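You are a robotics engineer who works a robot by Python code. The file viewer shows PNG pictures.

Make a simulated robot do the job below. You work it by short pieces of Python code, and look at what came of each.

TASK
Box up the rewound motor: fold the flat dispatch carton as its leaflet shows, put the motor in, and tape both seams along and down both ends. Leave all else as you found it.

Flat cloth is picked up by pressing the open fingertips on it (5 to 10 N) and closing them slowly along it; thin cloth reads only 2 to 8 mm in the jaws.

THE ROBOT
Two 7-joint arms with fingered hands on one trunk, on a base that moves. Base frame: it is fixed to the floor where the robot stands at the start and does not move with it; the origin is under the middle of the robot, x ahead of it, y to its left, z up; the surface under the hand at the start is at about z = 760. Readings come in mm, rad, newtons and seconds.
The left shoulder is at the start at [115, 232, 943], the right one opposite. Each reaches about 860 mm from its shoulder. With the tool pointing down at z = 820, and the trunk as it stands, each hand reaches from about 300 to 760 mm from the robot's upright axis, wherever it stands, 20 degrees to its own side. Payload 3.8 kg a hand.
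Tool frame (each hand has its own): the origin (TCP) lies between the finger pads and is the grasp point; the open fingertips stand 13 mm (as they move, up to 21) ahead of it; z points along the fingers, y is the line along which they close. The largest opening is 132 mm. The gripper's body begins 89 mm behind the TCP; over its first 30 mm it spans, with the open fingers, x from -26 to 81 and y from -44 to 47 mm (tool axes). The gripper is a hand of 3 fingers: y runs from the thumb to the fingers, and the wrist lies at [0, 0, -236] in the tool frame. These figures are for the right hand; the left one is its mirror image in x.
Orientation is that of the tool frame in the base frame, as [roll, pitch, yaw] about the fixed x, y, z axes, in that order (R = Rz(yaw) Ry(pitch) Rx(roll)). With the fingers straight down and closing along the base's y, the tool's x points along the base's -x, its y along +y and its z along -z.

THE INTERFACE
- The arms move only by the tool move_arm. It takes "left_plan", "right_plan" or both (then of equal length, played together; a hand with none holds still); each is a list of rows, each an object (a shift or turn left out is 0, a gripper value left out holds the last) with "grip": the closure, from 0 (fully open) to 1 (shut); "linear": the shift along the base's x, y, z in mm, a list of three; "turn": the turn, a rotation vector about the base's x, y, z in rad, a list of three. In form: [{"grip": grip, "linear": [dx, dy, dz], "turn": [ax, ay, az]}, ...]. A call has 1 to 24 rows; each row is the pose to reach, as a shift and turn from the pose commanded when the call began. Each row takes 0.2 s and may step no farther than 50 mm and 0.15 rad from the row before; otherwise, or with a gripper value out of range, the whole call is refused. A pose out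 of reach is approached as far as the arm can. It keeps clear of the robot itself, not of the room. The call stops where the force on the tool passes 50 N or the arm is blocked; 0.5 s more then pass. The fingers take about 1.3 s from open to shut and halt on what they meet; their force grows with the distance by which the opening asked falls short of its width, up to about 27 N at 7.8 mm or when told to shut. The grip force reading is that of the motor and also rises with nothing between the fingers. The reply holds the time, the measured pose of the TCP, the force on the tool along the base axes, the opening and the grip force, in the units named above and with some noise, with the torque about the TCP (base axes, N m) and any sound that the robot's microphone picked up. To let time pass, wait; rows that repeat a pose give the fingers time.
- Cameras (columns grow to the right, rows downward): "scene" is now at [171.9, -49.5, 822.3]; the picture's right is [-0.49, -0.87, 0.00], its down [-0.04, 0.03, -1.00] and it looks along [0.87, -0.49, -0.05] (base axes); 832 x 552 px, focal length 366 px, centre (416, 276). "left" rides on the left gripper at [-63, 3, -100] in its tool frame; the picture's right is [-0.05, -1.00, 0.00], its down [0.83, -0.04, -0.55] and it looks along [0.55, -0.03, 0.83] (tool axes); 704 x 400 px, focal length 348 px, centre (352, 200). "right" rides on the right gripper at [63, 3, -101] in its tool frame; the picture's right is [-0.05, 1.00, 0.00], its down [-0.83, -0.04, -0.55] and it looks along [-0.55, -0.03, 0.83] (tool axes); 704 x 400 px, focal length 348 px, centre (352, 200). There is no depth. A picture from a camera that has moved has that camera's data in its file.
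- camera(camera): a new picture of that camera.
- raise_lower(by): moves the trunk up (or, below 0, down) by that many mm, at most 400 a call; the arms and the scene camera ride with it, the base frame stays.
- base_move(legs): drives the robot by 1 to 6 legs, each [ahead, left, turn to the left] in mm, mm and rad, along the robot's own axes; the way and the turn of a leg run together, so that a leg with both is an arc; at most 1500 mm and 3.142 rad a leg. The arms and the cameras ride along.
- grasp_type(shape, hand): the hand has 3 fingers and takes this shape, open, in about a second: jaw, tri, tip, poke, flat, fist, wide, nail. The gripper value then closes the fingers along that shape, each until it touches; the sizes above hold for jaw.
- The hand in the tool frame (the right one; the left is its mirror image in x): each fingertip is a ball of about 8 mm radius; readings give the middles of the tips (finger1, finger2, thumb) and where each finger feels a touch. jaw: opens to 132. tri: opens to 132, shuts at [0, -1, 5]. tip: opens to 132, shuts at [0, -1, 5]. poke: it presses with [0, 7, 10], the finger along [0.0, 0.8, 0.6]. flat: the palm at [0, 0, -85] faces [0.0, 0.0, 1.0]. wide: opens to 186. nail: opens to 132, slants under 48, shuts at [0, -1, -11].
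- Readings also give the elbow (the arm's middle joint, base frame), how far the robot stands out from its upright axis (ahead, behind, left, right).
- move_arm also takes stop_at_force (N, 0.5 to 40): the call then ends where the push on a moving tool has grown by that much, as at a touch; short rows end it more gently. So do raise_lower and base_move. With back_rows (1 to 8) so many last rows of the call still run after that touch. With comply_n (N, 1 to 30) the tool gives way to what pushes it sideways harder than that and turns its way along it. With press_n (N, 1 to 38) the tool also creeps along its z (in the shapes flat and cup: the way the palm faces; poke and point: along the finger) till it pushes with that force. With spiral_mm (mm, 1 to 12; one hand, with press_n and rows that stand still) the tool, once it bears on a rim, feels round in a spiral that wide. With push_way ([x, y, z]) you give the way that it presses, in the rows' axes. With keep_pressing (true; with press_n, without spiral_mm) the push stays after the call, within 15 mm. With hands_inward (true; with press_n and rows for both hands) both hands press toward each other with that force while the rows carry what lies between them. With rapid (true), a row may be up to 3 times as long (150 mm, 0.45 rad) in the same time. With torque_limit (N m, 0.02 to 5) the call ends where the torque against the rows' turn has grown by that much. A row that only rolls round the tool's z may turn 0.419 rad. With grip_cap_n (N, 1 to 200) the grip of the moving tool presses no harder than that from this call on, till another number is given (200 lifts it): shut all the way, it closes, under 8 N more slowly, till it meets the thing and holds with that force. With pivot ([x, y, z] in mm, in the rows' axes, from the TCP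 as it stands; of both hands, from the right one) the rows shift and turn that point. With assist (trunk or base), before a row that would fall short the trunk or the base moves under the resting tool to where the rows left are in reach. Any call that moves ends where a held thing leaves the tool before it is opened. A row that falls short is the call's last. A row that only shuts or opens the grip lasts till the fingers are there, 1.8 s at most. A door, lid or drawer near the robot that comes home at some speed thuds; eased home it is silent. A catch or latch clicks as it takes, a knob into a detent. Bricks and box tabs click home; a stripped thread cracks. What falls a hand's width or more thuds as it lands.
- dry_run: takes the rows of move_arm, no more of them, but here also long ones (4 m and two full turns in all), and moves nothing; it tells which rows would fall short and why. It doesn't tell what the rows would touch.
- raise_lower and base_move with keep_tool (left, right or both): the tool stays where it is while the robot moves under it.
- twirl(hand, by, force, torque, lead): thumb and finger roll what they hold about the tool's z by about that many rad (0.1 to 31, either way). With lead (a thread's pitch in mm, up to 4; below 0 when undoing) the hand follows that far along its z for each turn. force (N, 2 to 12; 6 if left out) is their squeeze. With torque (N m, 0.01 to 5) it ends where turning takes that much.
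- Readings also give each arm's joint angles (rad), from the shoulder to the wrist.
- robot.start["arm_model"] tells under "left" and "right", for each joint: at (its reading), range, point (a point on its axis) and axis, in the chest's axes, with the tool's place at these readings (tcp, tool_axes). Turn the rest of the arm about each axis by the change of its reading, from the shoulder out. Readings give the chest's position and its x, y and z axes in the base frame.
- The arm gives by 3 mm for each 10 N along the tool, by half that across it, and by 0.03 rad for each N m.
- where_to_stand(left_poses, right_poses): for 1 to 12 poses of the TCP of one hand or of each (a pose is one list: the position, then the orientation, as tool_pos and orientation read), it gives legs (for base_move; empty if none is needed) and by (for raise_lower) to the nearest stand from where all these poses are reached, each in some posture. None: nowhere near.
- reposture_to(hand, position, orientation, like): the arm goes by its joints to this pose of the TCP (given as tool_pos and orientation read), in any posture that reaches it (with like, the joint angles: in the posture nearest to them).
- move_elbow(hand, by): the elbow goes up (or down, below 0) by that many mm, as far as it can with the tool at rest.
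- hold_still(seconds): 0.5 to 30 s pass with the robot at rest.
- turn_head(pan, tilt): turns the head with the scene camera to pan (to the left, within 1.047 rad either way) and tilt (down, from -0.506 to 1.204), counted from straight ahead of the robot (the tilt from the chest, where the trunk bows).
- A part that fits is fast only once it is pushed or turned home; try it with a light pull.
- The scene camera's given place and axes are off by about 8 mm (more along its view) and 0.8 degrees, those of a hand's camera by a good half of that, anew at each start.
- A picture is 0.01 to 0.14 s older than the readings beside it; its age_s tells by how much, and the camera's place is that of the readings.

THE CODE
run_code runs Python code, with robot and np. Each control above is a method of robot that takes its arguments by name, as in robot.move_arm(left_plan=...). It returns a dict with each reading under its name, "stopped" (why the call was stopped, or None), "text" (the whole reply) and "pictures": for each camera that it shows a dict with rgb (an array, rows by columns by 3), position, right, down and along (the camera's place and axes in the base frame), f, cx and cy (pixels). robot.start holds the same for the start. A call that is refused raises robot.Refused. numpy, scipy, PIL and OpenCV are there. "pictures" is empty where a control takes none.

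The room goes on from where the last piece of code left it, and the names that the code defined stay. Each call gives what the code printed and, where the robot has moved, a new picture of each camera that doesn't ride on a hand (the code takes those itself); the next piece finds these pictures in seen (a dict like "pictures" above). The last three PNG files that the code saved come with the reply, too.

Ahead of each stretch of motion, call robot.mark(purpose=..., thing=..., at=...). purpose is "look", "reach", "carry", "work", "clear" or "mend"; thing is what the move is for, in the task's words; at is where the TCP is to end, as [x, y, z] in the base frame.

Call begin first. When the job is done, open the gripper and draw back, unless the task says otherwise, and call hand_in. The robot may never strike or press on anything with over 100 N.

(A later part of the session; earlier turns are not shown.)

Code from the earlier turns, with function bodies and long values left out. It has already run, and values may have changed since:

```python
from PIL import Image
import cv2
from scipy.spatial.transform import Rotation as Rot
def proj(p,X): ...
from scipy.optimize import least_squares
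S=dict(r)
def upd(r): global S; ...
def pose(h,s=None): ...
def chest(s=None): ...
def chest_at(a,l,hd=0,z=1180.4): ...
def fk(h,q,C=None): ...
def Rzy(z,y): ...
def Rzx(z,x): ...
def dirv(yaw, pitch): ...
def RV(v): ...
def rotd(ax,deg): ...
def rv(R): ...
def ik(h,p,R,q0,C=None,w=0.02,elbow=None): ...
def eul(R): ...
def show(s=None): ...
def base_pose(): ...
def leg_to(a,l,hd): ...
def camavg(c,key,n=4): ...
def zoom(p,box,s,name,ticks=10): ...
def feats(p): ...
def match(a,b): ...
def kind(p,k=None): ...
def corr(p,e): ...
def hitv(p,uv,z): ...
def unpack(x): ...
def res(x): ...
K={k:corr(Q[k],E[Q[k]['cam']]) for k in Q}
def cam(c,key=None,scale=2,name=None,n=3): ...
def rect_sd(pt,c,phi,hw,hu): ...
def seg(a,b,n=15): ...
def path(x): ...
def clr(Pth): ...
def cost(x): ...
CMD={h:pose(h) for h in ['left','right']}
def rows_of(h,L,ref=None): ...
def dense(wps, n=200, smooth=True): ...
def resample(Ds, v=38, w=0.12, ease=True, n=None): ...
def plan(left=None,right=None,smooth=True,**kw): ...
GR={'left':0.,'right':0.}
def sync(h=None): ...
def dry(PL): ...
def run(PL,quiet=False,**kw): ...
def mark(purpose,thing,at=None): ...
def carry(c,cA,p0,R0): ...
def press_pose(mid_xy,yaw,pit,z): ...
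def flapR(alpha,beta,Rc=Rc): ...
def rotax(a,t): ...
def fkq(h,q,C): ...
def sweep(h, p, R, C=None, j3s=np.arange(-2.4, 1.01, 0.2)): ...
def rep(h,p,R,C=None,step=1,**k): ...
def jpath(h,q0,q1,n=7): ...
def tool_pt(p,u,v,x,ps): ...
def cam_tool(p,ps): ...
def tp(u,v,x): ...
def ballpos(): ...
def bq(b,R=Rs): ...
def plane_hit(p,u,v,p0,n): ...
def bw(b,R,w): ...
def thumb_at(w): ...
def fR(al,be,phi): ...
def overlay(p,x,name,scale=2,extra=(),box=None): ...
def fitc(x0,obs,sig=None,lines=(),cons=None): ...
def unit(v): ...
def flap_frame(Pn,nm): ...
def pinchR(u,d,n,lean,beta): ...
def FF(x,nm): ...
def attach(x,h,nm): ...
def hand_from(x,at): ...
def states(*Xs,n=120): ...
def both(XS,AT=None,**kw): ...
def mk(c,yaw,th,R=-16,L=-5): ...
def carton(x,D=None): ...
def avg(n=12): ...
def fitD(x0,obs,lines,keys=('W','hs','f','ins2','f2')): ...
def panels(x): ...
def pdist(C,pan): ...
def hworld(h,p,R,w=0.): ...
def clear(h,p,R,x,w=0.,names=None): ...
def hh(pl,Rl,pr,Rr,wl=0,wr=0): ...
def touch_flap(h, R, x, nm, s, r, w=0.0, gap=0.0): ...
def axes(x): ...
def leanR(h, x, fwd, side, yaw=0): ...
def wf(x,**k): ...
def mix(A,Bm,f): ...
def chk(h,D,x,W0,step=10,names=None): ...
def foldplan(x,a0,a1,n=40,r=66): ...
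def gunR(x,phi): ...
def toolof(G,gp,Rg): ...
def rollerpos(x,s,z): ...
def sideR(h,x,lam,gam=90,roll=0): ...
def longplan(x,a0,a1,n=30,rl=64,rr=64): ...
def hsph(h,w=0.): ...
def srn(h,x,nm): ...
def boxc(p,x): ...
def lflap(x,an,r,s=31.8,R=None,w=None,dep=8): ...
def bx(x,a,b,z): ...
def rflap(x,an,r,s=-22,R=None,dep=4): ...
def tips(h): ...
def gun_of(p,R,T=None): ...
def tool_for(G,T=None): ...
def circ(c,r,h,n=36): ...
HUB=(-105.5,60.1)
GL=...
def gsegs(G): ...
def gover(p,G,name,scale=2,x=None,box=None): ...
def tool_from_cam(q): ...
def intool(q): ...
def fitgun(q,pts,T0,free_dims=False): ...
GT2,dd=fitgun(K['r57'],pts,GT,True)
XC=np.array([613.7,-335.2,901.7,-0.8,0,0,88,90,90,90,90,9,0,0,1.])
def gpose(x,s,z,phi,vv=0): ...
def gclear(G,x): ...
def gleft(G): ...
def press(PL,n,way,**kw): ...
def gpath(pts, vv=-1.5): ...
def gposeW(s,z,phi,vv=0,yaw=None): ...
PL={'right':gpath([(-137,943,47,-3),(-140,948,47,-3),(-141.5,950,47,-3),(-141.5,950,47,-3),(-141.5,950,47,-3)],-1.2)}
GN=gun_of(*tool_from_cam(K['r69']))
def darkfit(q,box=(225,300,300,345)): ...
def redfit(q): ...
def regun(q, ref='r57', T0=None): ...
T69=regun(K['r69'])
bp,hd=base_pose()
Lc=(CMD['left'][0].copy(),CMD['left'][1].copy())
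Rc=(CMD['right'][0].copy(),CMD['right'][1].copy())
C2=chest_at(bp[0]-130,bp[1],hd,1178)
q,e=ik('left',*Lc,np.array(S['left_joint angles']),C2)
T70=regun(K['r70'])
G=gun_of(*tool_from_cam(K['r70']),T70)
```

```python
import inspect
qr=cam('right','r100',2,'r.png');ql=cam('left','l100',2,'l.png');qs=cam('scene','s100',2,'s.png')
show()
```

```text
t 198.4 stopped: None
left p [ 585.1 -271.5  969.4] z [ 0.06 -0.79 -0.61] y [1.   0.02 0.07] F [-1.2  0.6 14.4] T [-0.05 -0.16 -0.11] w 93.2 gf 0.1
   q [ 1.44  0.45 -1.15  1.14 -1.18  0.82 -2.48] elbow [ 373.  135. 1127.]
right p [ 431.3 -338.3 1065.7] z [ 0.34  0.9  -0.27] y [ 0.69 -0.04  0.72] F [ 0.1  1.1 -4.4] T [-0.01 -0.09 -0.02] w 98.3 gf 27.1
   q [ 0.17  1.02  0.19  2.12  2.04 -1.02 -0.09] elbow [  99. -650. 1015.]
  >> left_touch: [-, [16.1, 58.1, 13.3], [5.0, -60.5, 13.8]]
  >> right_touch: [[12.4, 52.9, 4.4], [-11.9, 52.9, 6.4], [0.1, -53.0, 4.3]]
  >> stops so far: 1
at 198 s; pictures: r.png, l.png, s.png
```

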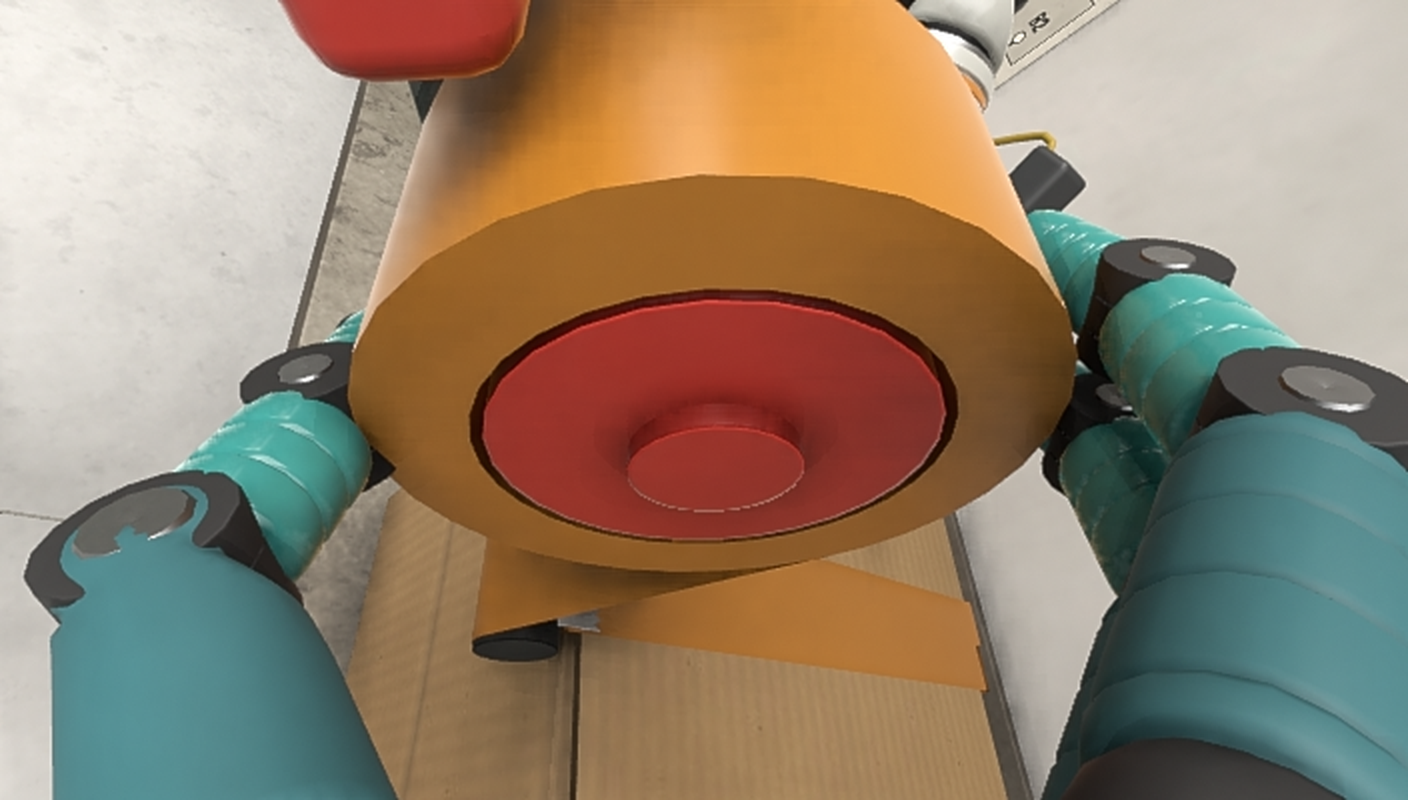

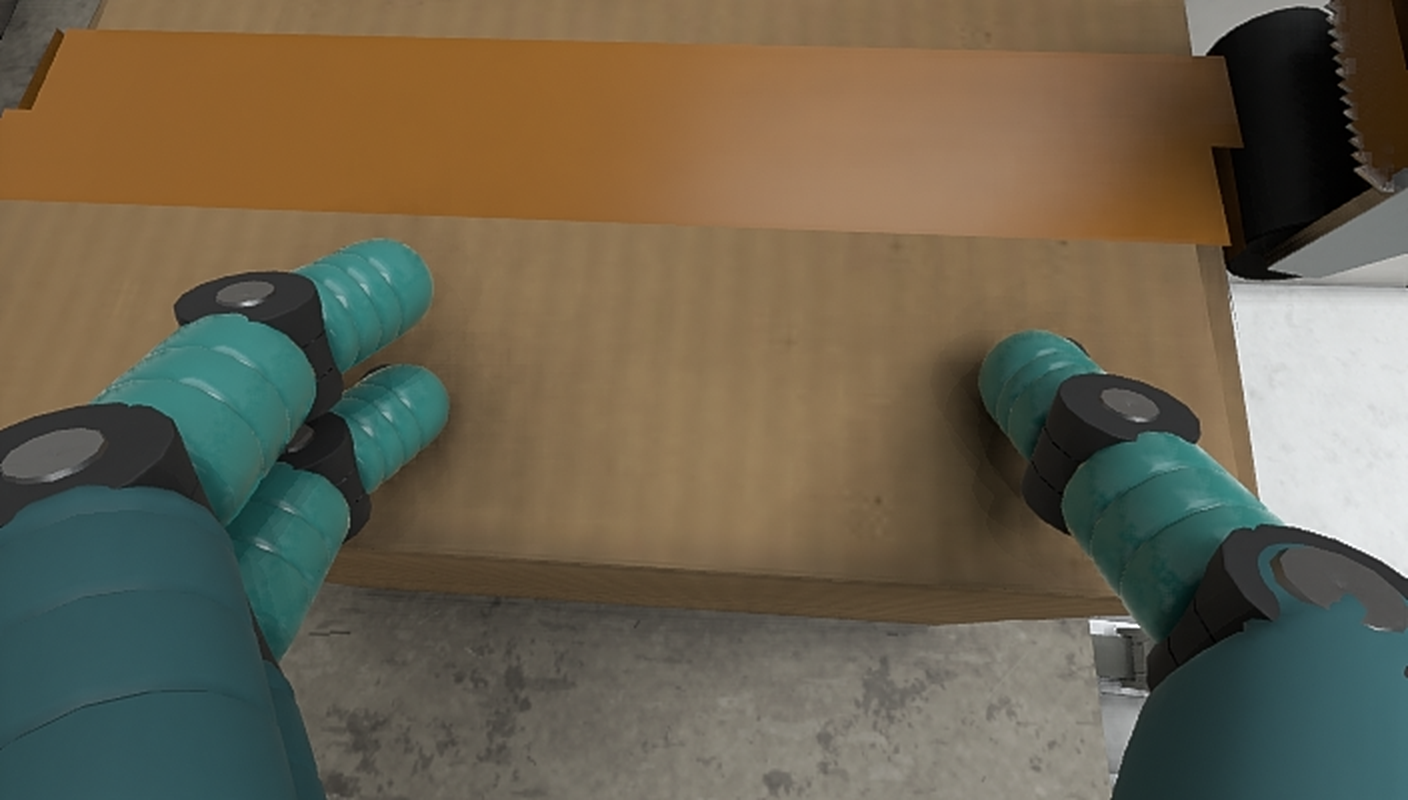

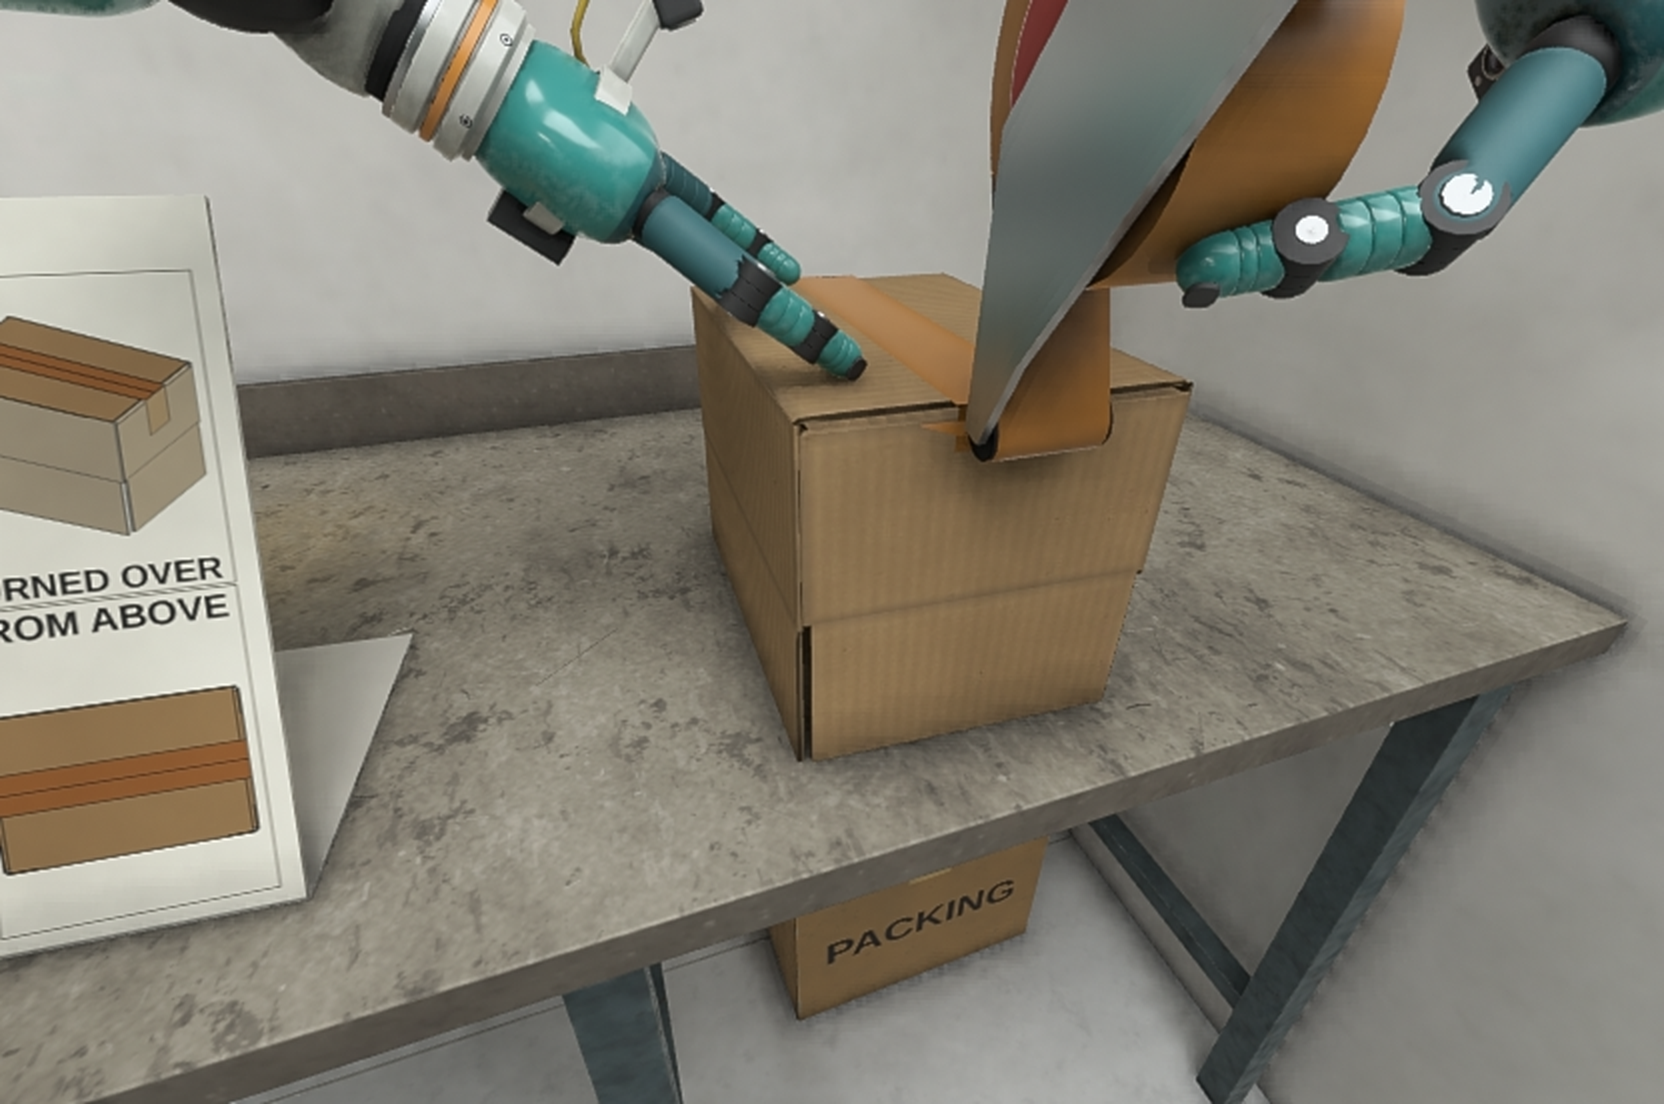

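```python
def crop(p,box,scale,name):
    Image.fromarray(p['rgb']).crop(box).resize(((box[2]-box[0])*scale,(box[3]-box[1])*scale),Image.LANCZOS).save(name)
crop(qs,(430,120,620,260),7,'a.png')
crop(qr,(200,250,400,360),7,'b.png')
crop(ql,(560,0,704,160),7,'c.png')
T=regun(qr)
G=gun_of(*pose('right'),T);print(G[0],boxc(G[0],XC),G[1].round(2))
print([L.round(0).tolist() if len(L)<14 else len(L) for L in map(np.array,GL)])
```

```text
seat [ 0.3 -0.4 -1.   1.  -1.8 -0.6] res [-1.3  1.4 -0.2 -0.   0.1  0.1 -0.2] roller [-98.2 -61.2  44. ]
[ 467.114 -338.332  947.217] [-146.5   -5.2  947.2] [[ 0.72  0.69 -0.05]
 [-0.05 -0.01 -1.  ]
 [-0.69  0.72  0.03]]
[37, 37, 37, 37, [[12.0, 0.0, 26.0], [10.0, 6.0, 26.0], [6.0, 10.0, 26.0], [0.0, 12.0, 26.0], [-6.0, 10.0, 26.0], [-10.0, 6.0, 26.0], [-12.0, 0.0, 26.0], [-10.0, -6.0, 26.0], [-6.0, -10.0, 26.0], [-0.0, -12.0, 26.0], [6.0, -10.0, 26.0], [10.0, -6.0, 26.0], [12.0, -0.0, 26.0]], [[12.0, 0.0, -26.0], [10.0, 6.0, -26.0], [6.0, 10.0, -26.0], [0.0, 12.0, -26.0], [-6.0, 10.0, -26.0], [-10.0, 6.0, -26.0], [-12.0, 0.0, -26.0], [-10.0, -6.0, -26.0], [-6.0, -10.0, -26.0], [-0.0, -12.0, -26.0], [6.0, -10.0, -26.0], [10.0, -6.0, -26.0], [12.0, -0.0, -26.0]], [[-163.0, 22.0, 13.0], [-163.0, 44.0, 13.0], [-287.0, 44.0, 13.0], [-287.0, 22.0, 13.0], [-163.0, 22.0, 13.0]], [[-20.0, 15.0, 25.0], [-12.0, 26.0, 25.0], [-12.0, 26.0, -25.0]], [[0.0, -6.0, -28.0], [-30.0, -2.0, -28.0], [-60.0, 2.0, -28.0], [-90.0, 6.0, -28.0], [-181.0, 18.0, -28.0]]]
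at 198 s; pictures: a.png, b.png, c.png
```

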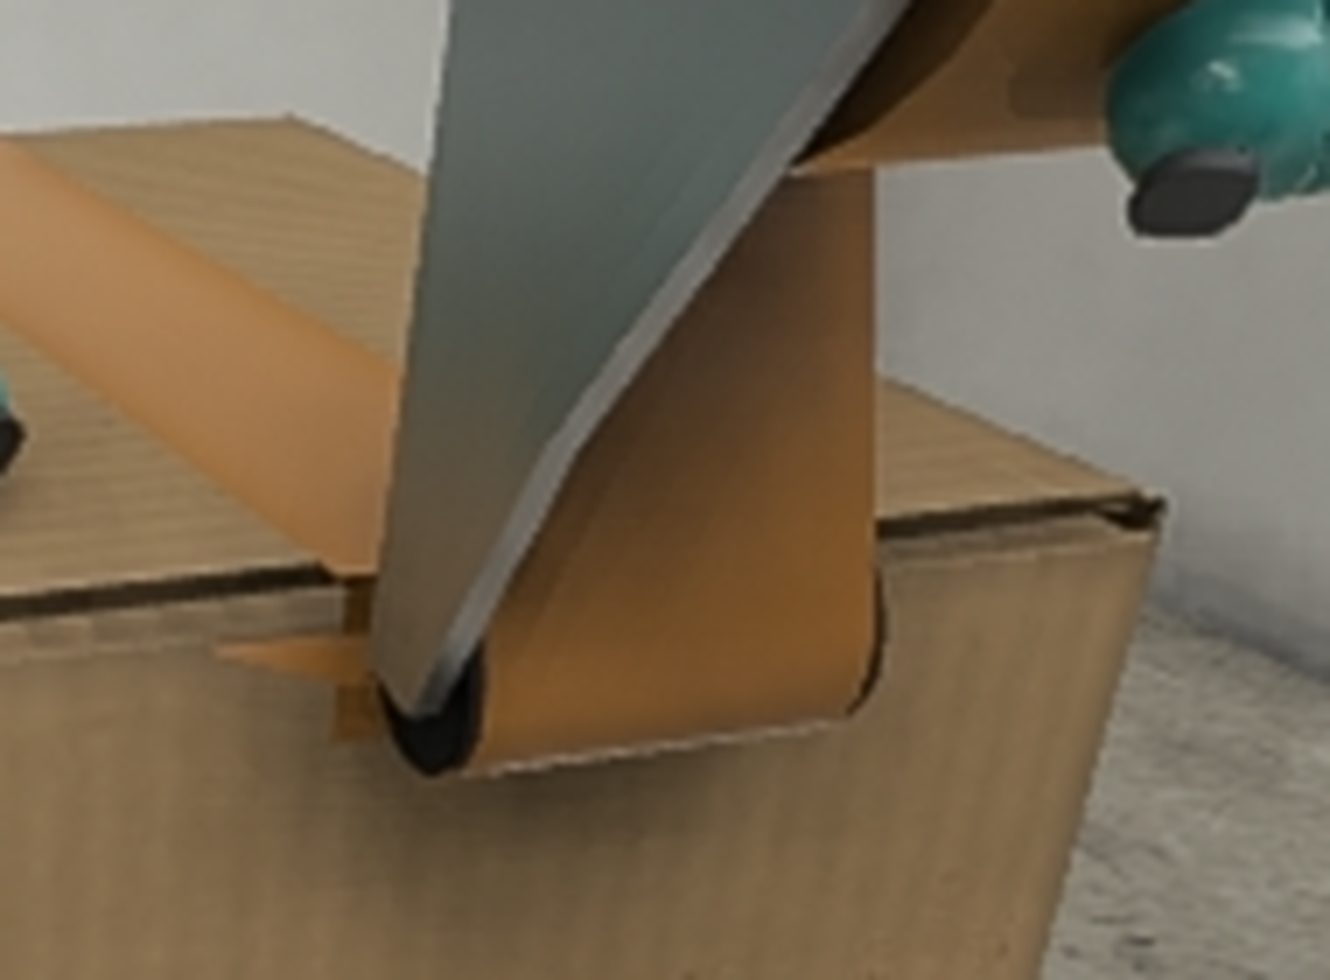

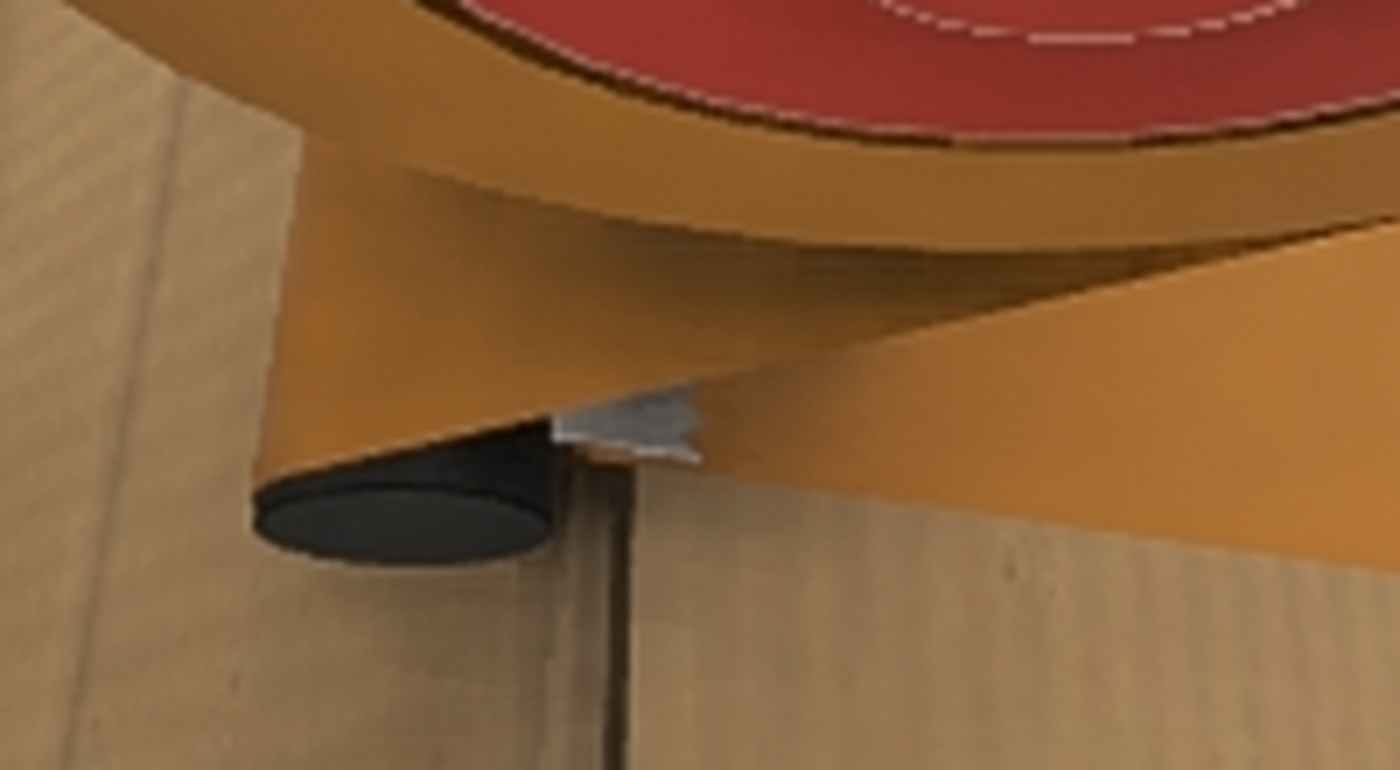

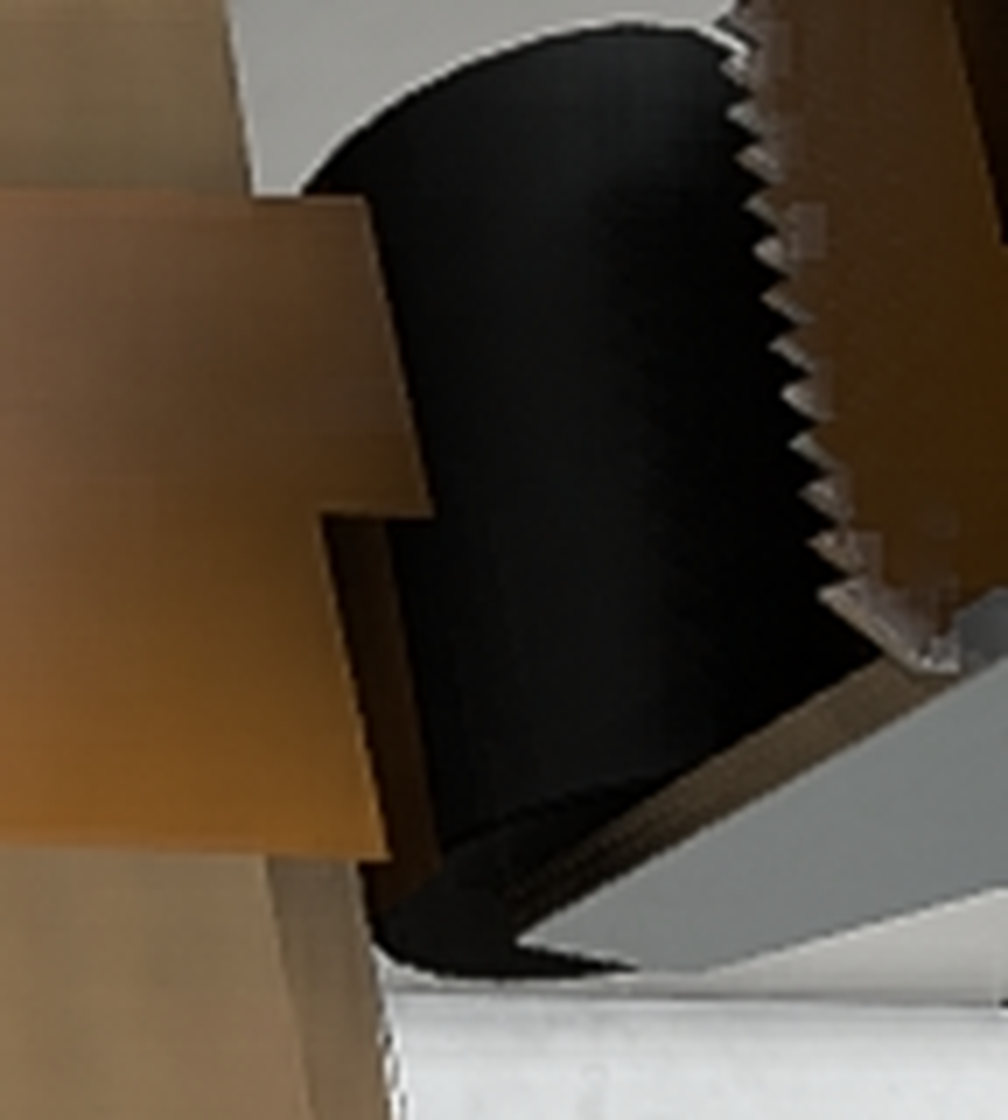

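```python
GT=T;sync('right')
p0,R0=CMD['right']
pts=[(-146.5,948,ph,None) for ph in (56,65,74,83)]
vs=[-4,-3,-2,-1]
way=[tool_for(gposeW(s,z,ph,v_,yw))+(1,) for (s,z,ph,yw),v_ in zip(pts,vs)]
for w_ in way: 
    q,e=ik('right',w_[0],w_[1],np.array(S['right_joint angles']));print(w_[0].round(0),q.round(2),round(e,1),gclear(gun_of(w_[0],w_[1]),XC))
for z in (925,900,890):
    w_=tool_for(gposeW(-142,z,83,-1));q,e=ik('right',w_[0],w_[1],q);print(w_[0].round(0),q.round(2),round(e,1),gclear(gun_of(w_[0],w_[1]),XC))
PL=plan(right=way,v=22,w=0.1)
dry(PL)
G=gposeW(-142,895,83,-1);print('handle end',G[0]+G[1]@[-287,33,0],'chest',chest()[0])
```

```text
[ 412. -339. 1059.] [ 0.05  0.91  0.27  2.18  2.02 -1.   -0.28] 0.0 (2.0, 176, 456)
[ 395. -337. 1049.] [-0.02  0.78  0.31  2.23  1.98 -1.03 -0.45] 0.0 (2.1, 176, 457)
[ 380. -336. 1036.] [-0.08  0.65  0.34  2.25  1.96 -1.08 -0.66] 0.0 (2.4, 176, 458)
[ 368. -334. 1022.] [-0.14  0.56  0.34  2.24  1.99 -1.1  -0.91] 0.0 (2.1, 176, 459)
[ 372. -334.  999.] [-0.14  0.53  0.31  2.19  1.98 -1.12 -0.99] 0.0 (0.0, 153, 459)
[ 372. -334.  974.] [-0.15  0.49  0.29  2.13  1.98 -1.14 -1.07] 0.0 (0.0, 128, 459)
[ 372. -334.  964.] [-0.16  0.48  0.28  2.11  1.97 -1.15 -1.1 ] 0.0 (0.0, 118, 459)
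DRY 9 rows: every row is in reach
right fingertips at the last pose, as now bent (base frame): [[227.0, -435.0, 1081.0], [244.0, -451.0, 1079.0], [223.0, -436.0, 965.0]]
handle end [ 191.246 -319.519  962.731] chest [  17.422 -132.412 1180.9  ]
at 198 s; pictures: scene
```

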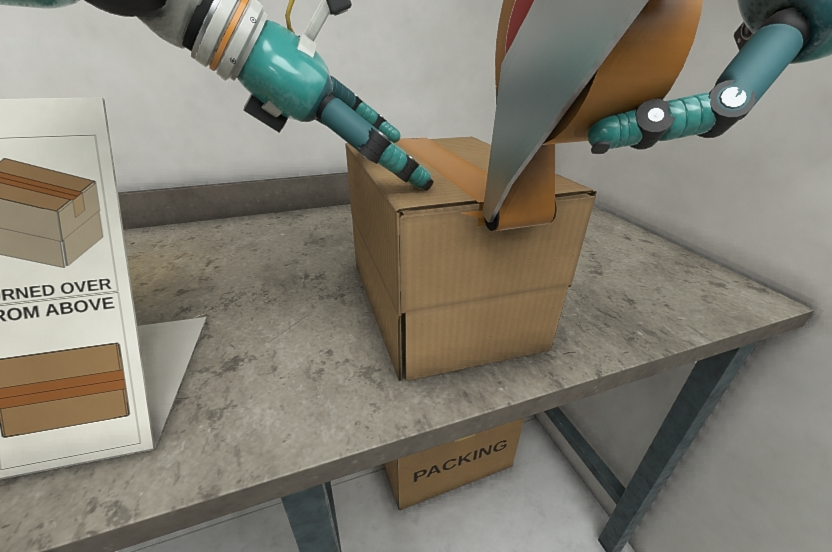

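```python
mark('work','tape down the near end',way[-1][0])
run(PL)
qr=cam('right','r101',2,'r.png');T=regun(qr)
G=gun_of(*pose('right'),T);print(boxc(G[0],XC),G[1].round(2))
qs=cam('scene','s101',2,False);crop(qs,(330,60,640,300),4,'s.png')
ql=cam('left','l101',2,'l.png')
```

```text
t 201.5 stopped: None
left p [ 587.3 -271.3  969.8] z [ 0.06 -0.79 -0.61] y [1.   0.02 0.07] F [ 0.8 -0.2  2.8] T [ 0.01 -0.03  0.05] w 94.2 gf 0.0
   q [ 1.44  0.45 -1.14  1.14 -1.19  0.82 -2.48] elbow [ 374.  140. 1122.]
right p [ 367.5 -334.  1022.8] z [ 0.43  0.9  -0.02] y [ 0.12 -0.04  0.99] F [-0.   0.1 -3.6] T [-0.05 -0.01  0.01] w 97.9 gf 27.4
   q [-0.15  0.58  0.33  2.25  2.   -1.07 -0.92] elbow [ -13. -562.  921.]
  >> left_touch: [-, [16.5, 57.5, 13.8], [4.7, -62.7, 12.4]]
  >> right_touch: [[12.0, 52.0, 4.3], [-12.2, 51.4, 6.3], [-0.2, -52.7, 4.2]]
  >> right joints allow a turn about the tool's z of: [4.538, -2.269]
  >> stops so far: 1
seat [-0.2 -0.1 -0.7  0.2 -2.   0.8] res [-2.2  2.4 -0.3 -0.1  0.2  0.1 -0.2] roller [-97.9 -62.1  44.6]
[-146.5   -0.7  948.7] [[ 0.99  0.13 -0.06]
 [-0.06 -0.02 -1.  ]
 [-0.13  0.99 -0.01]]
at 202 s; pictures: scene, r.png, s.png, l.png
```

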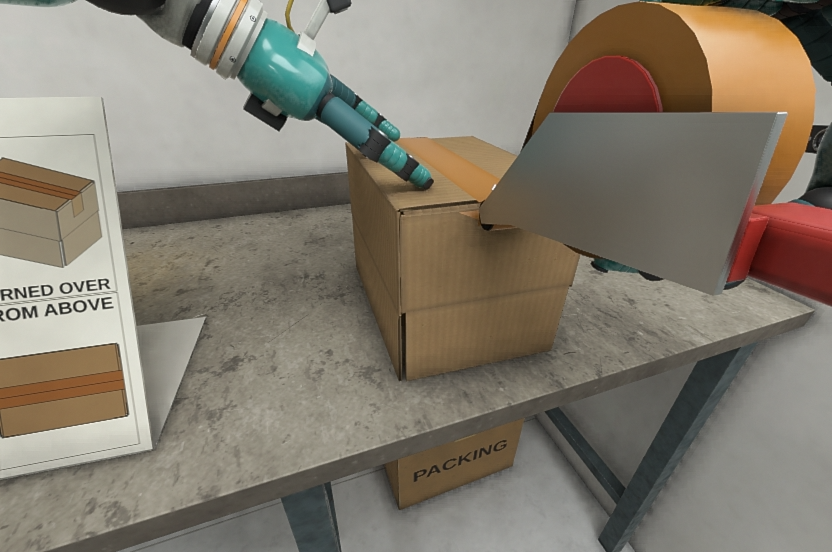

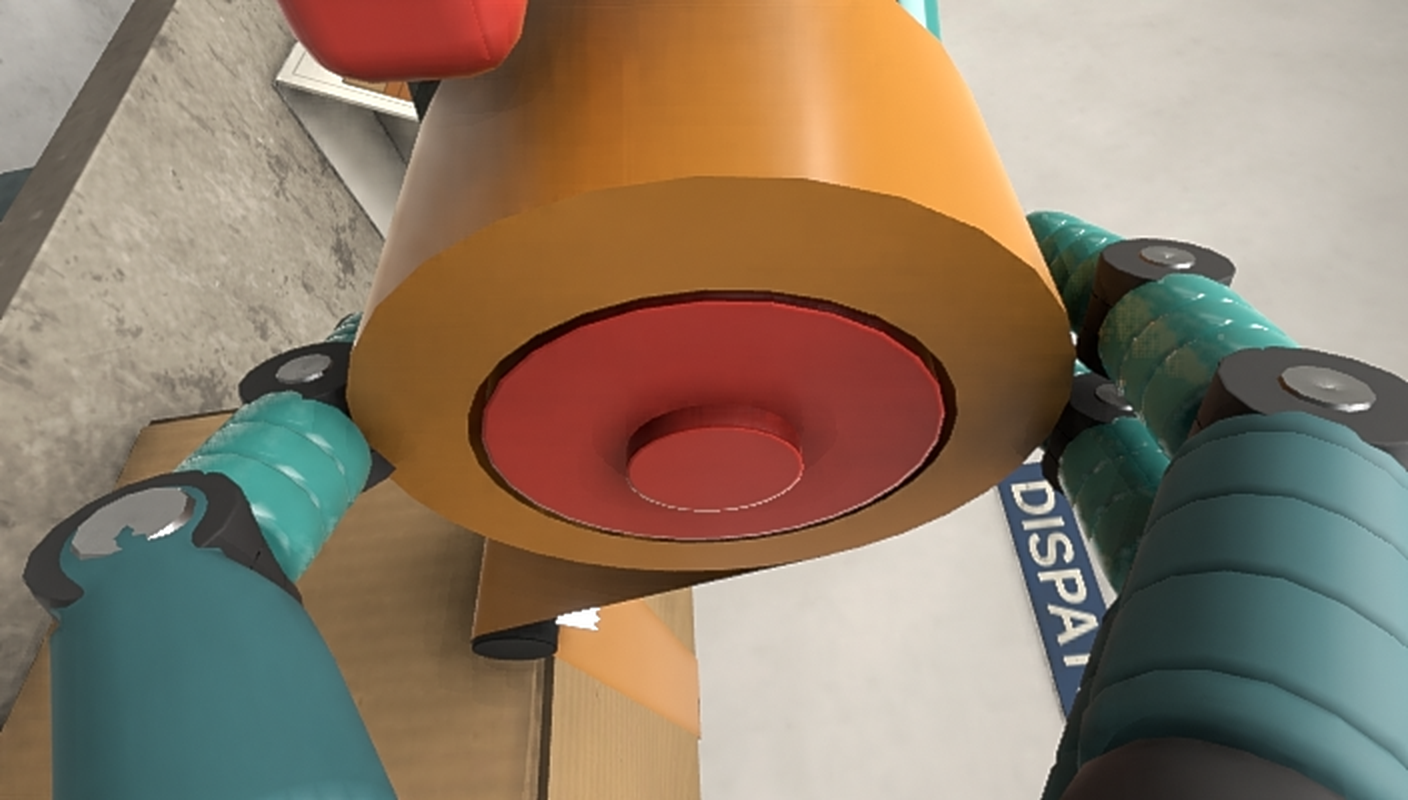

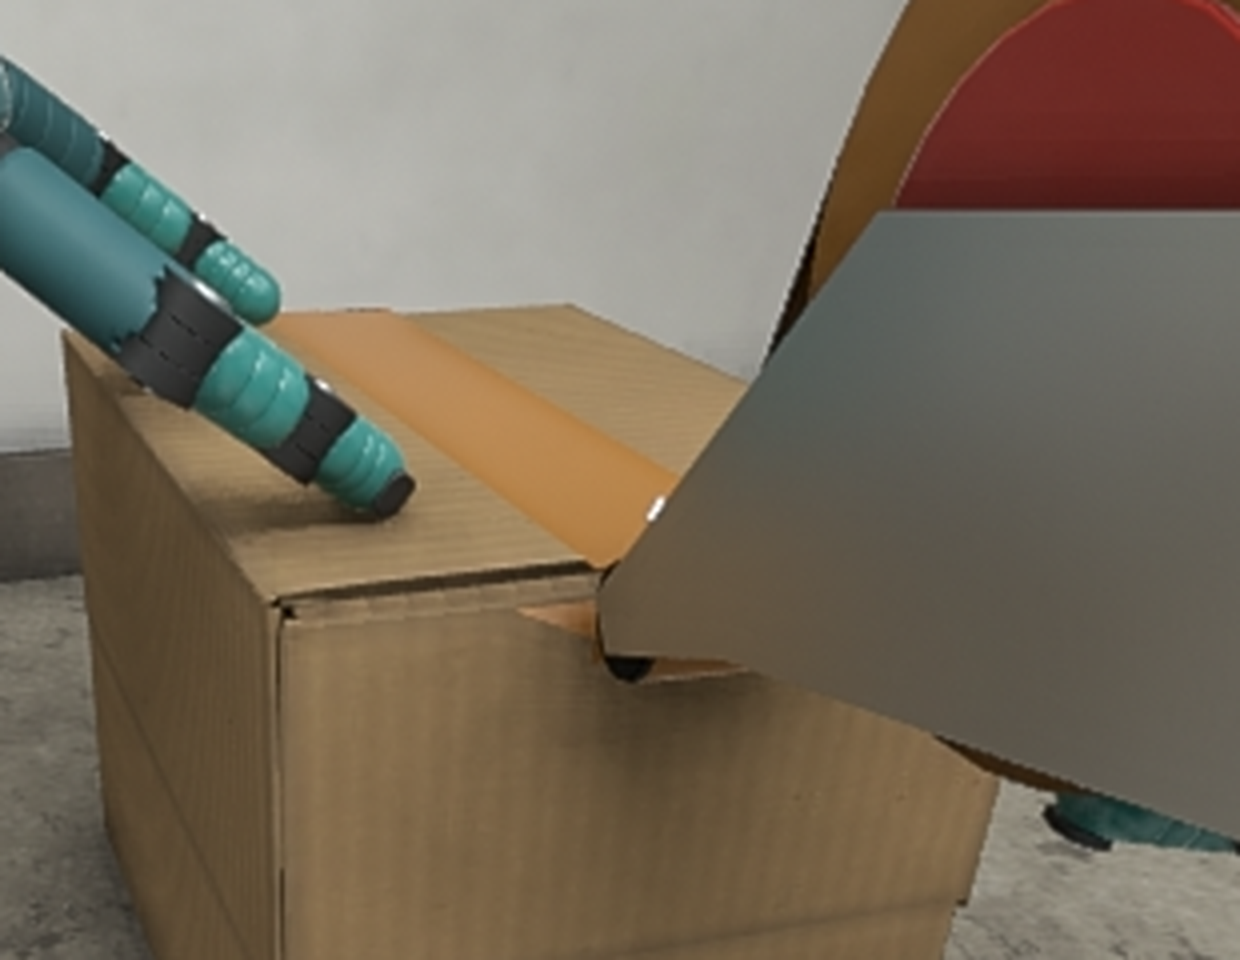

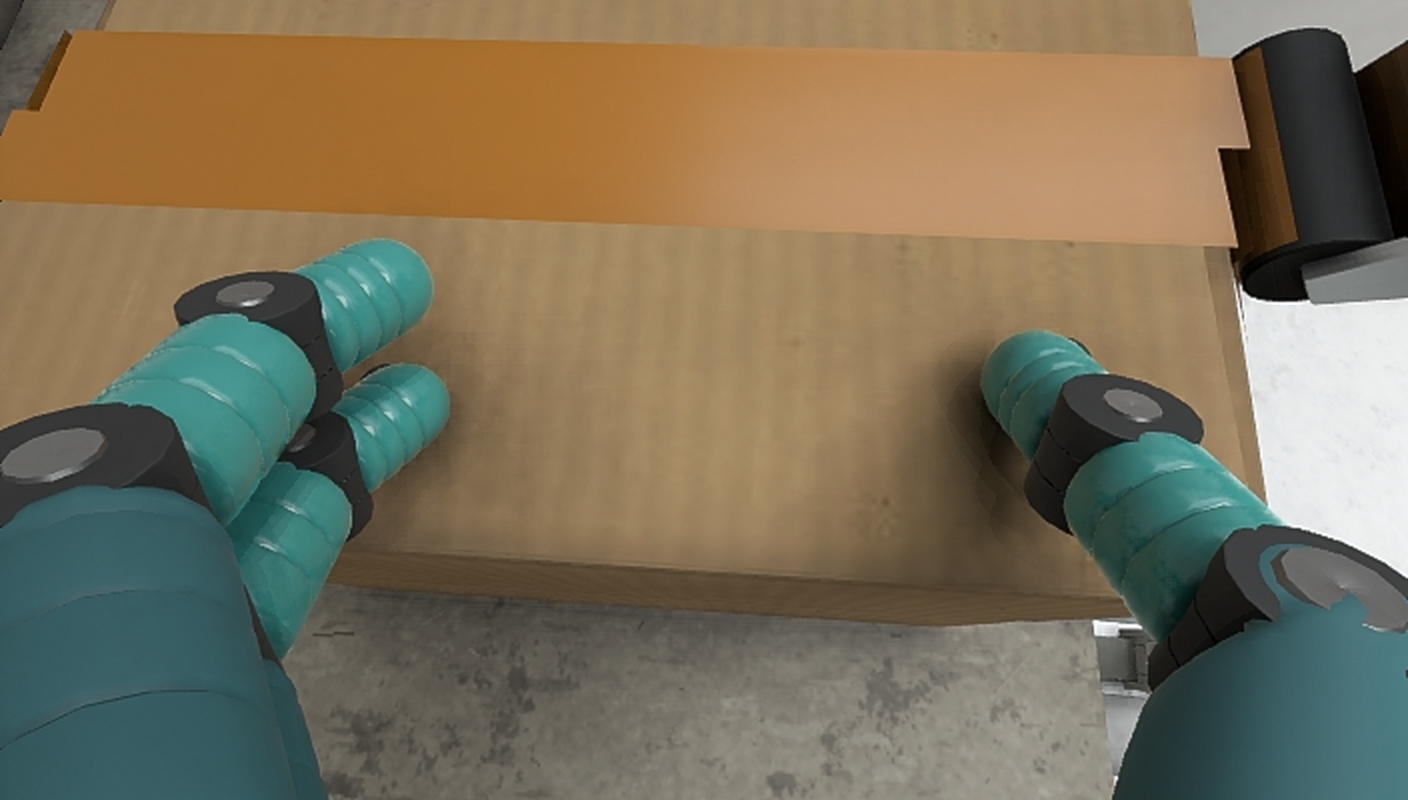

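```python
GT=T
pl,Rl=pose('left');CMD['left']=(pl+[0,0,-1.0],Rl)
tl=(pl+[-0.5,0,-7.5],Rl,GR['left'])
tr=tool_for(gposeW(-139.3,946,83,-1))+(1,)
PL=resample({'left':dense([CMD['left']+(GR['left'],),tl]),'right':dense([CMD['right']+(1,),tr])},n=4)
mark('work','tape down the near end',tr[0])
run(PL)
print(boxc(gun_of(*pose('right'))[0],XC))
```

```text
t 202.8 stopped: None
left p [ 586.5 -271.6  970.2] z [ 0.06 -0.8  -0.6 ] y [1.   0.02 0.08] F [ 1.2  0.7 13.3] T [-0.05  0.05 -0.02] w 93.5 gf 0.0
   q [ 1.43  0.45 -1.14  1.14 -1.18  0.81 -2.48] elbow [ 373.  139. 1123.]
right p [ 371.9 -333.8 1018.4] z [ 0.43  0.9  -0.03] y [ 0.11 -0.02  0.99] F [-4.7 -0.1 -3.7] T [ 0.02  0.24 -0.01] w 97.8 gf 27.2
   q [-0.13  0.59  0.32  2.23  2.   -1.08 -0.93] elbow [  -6. -566.  919.]
  >> left_touch: [-, [17.0, 58.9, 13.6], [4.9, -60.9, 12.3]]
  >> right_touch: [[12.2, 52.4, 4.2], [-10.8, 51.9, 5.1], [-0.1, -53.7, 3.9]]
  >> left joints allow a turn about the tool's z of: [0.524, -6.283]
  >> right joints allow a turn about the tool's z of: [4.712, -2.094]
  >> stops so far: 1
[-141.9   -1.1  944.6]
at 203 s; pictures: scene
```

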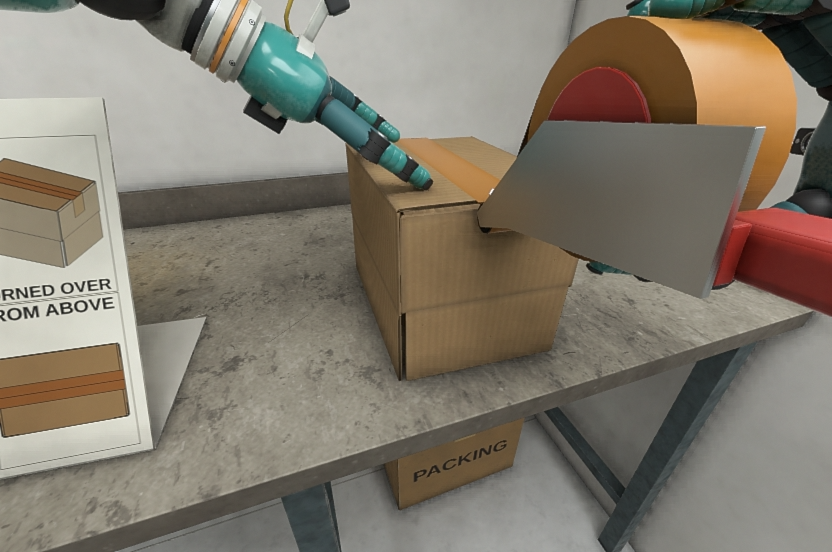

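```python
pts=[(-138.3,943,83,None),(-138.3,925,83,None),(-138.3,899,83,None)]
way=gpath(pts,-1)
PL=plan(right=way,v=6,smooth=False)
print(len(PL['right']))
mark('work','tape down the near end',way[-1][0])
run(PL,stop_at_force=10)
print(boxc(gun_of(*pose('right'))[0],XC))
qr=cam('right','r102',2,'r.png');T=regun(qr)
G=gun_of(*pose('right'),T);print(boxc(G[0],XC),G[1].round(2))
qs=cam('scene','s102',2,False);crop(qs,(330,100,640,340),4,'s.png')
```

```text
10
t 205.3 stopped: None
left p [ 587.6 -271.7  969.6] z [ 0.07 -0.8  -0.6 ] y [1.   0.03 0.08] F [ 3.2  0.1 12. ] T [-0.07  0.09 -0.02] w 93.5 gf 0.1
   q [ 1.44  0.45 -1.14  1.15 -1.19  0.81 -2.48] elbow [ 372.  139. 1123.]
right p [ 373.  -333.5  972.8] z [ 0.43  0.9  -0.03] y [ 0.12 -0.02  0.99] F [-6.2 -0.4 -4.1] T [-0.04  0.37  0.  ] w 97.7 gf 27.0
   q [-0.16  0.52  0.27  2.14  1.98 -1.12 -1.07] elbow [ -16. -543.  908.]
  >> left_touch: [-, [14.9, 57.5, 14.2], [4.5, -62.1, 12.7]]
  >> right_touch: [[11.7, 51.7, 4.9], [-11.1, 51.6, 4.5], [0.3, -53.0, 4.0]]
  >> right joints allow a turn about the tool's z of: [4.712, -1.92]
  >> heard: rip
  >> stops so far: 1
[-141.5   -0.7  898.1]
seat [ 0.1 -0.5 -0.8  1.5 -1.4  0.7] res [-1.3  1.5 -0.2 -0.   0.1  0.1 -0.2] roller [-97.4 -62.9  44.3]
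[-142.1   -0.9  897.4] [[ 0.99  0.14 -0.04]
 [-0.05  0.01 -1.  ]
 [-0.14  0.99  0.02]]
at 205 s; pictures: scene, r.png, s.png
```

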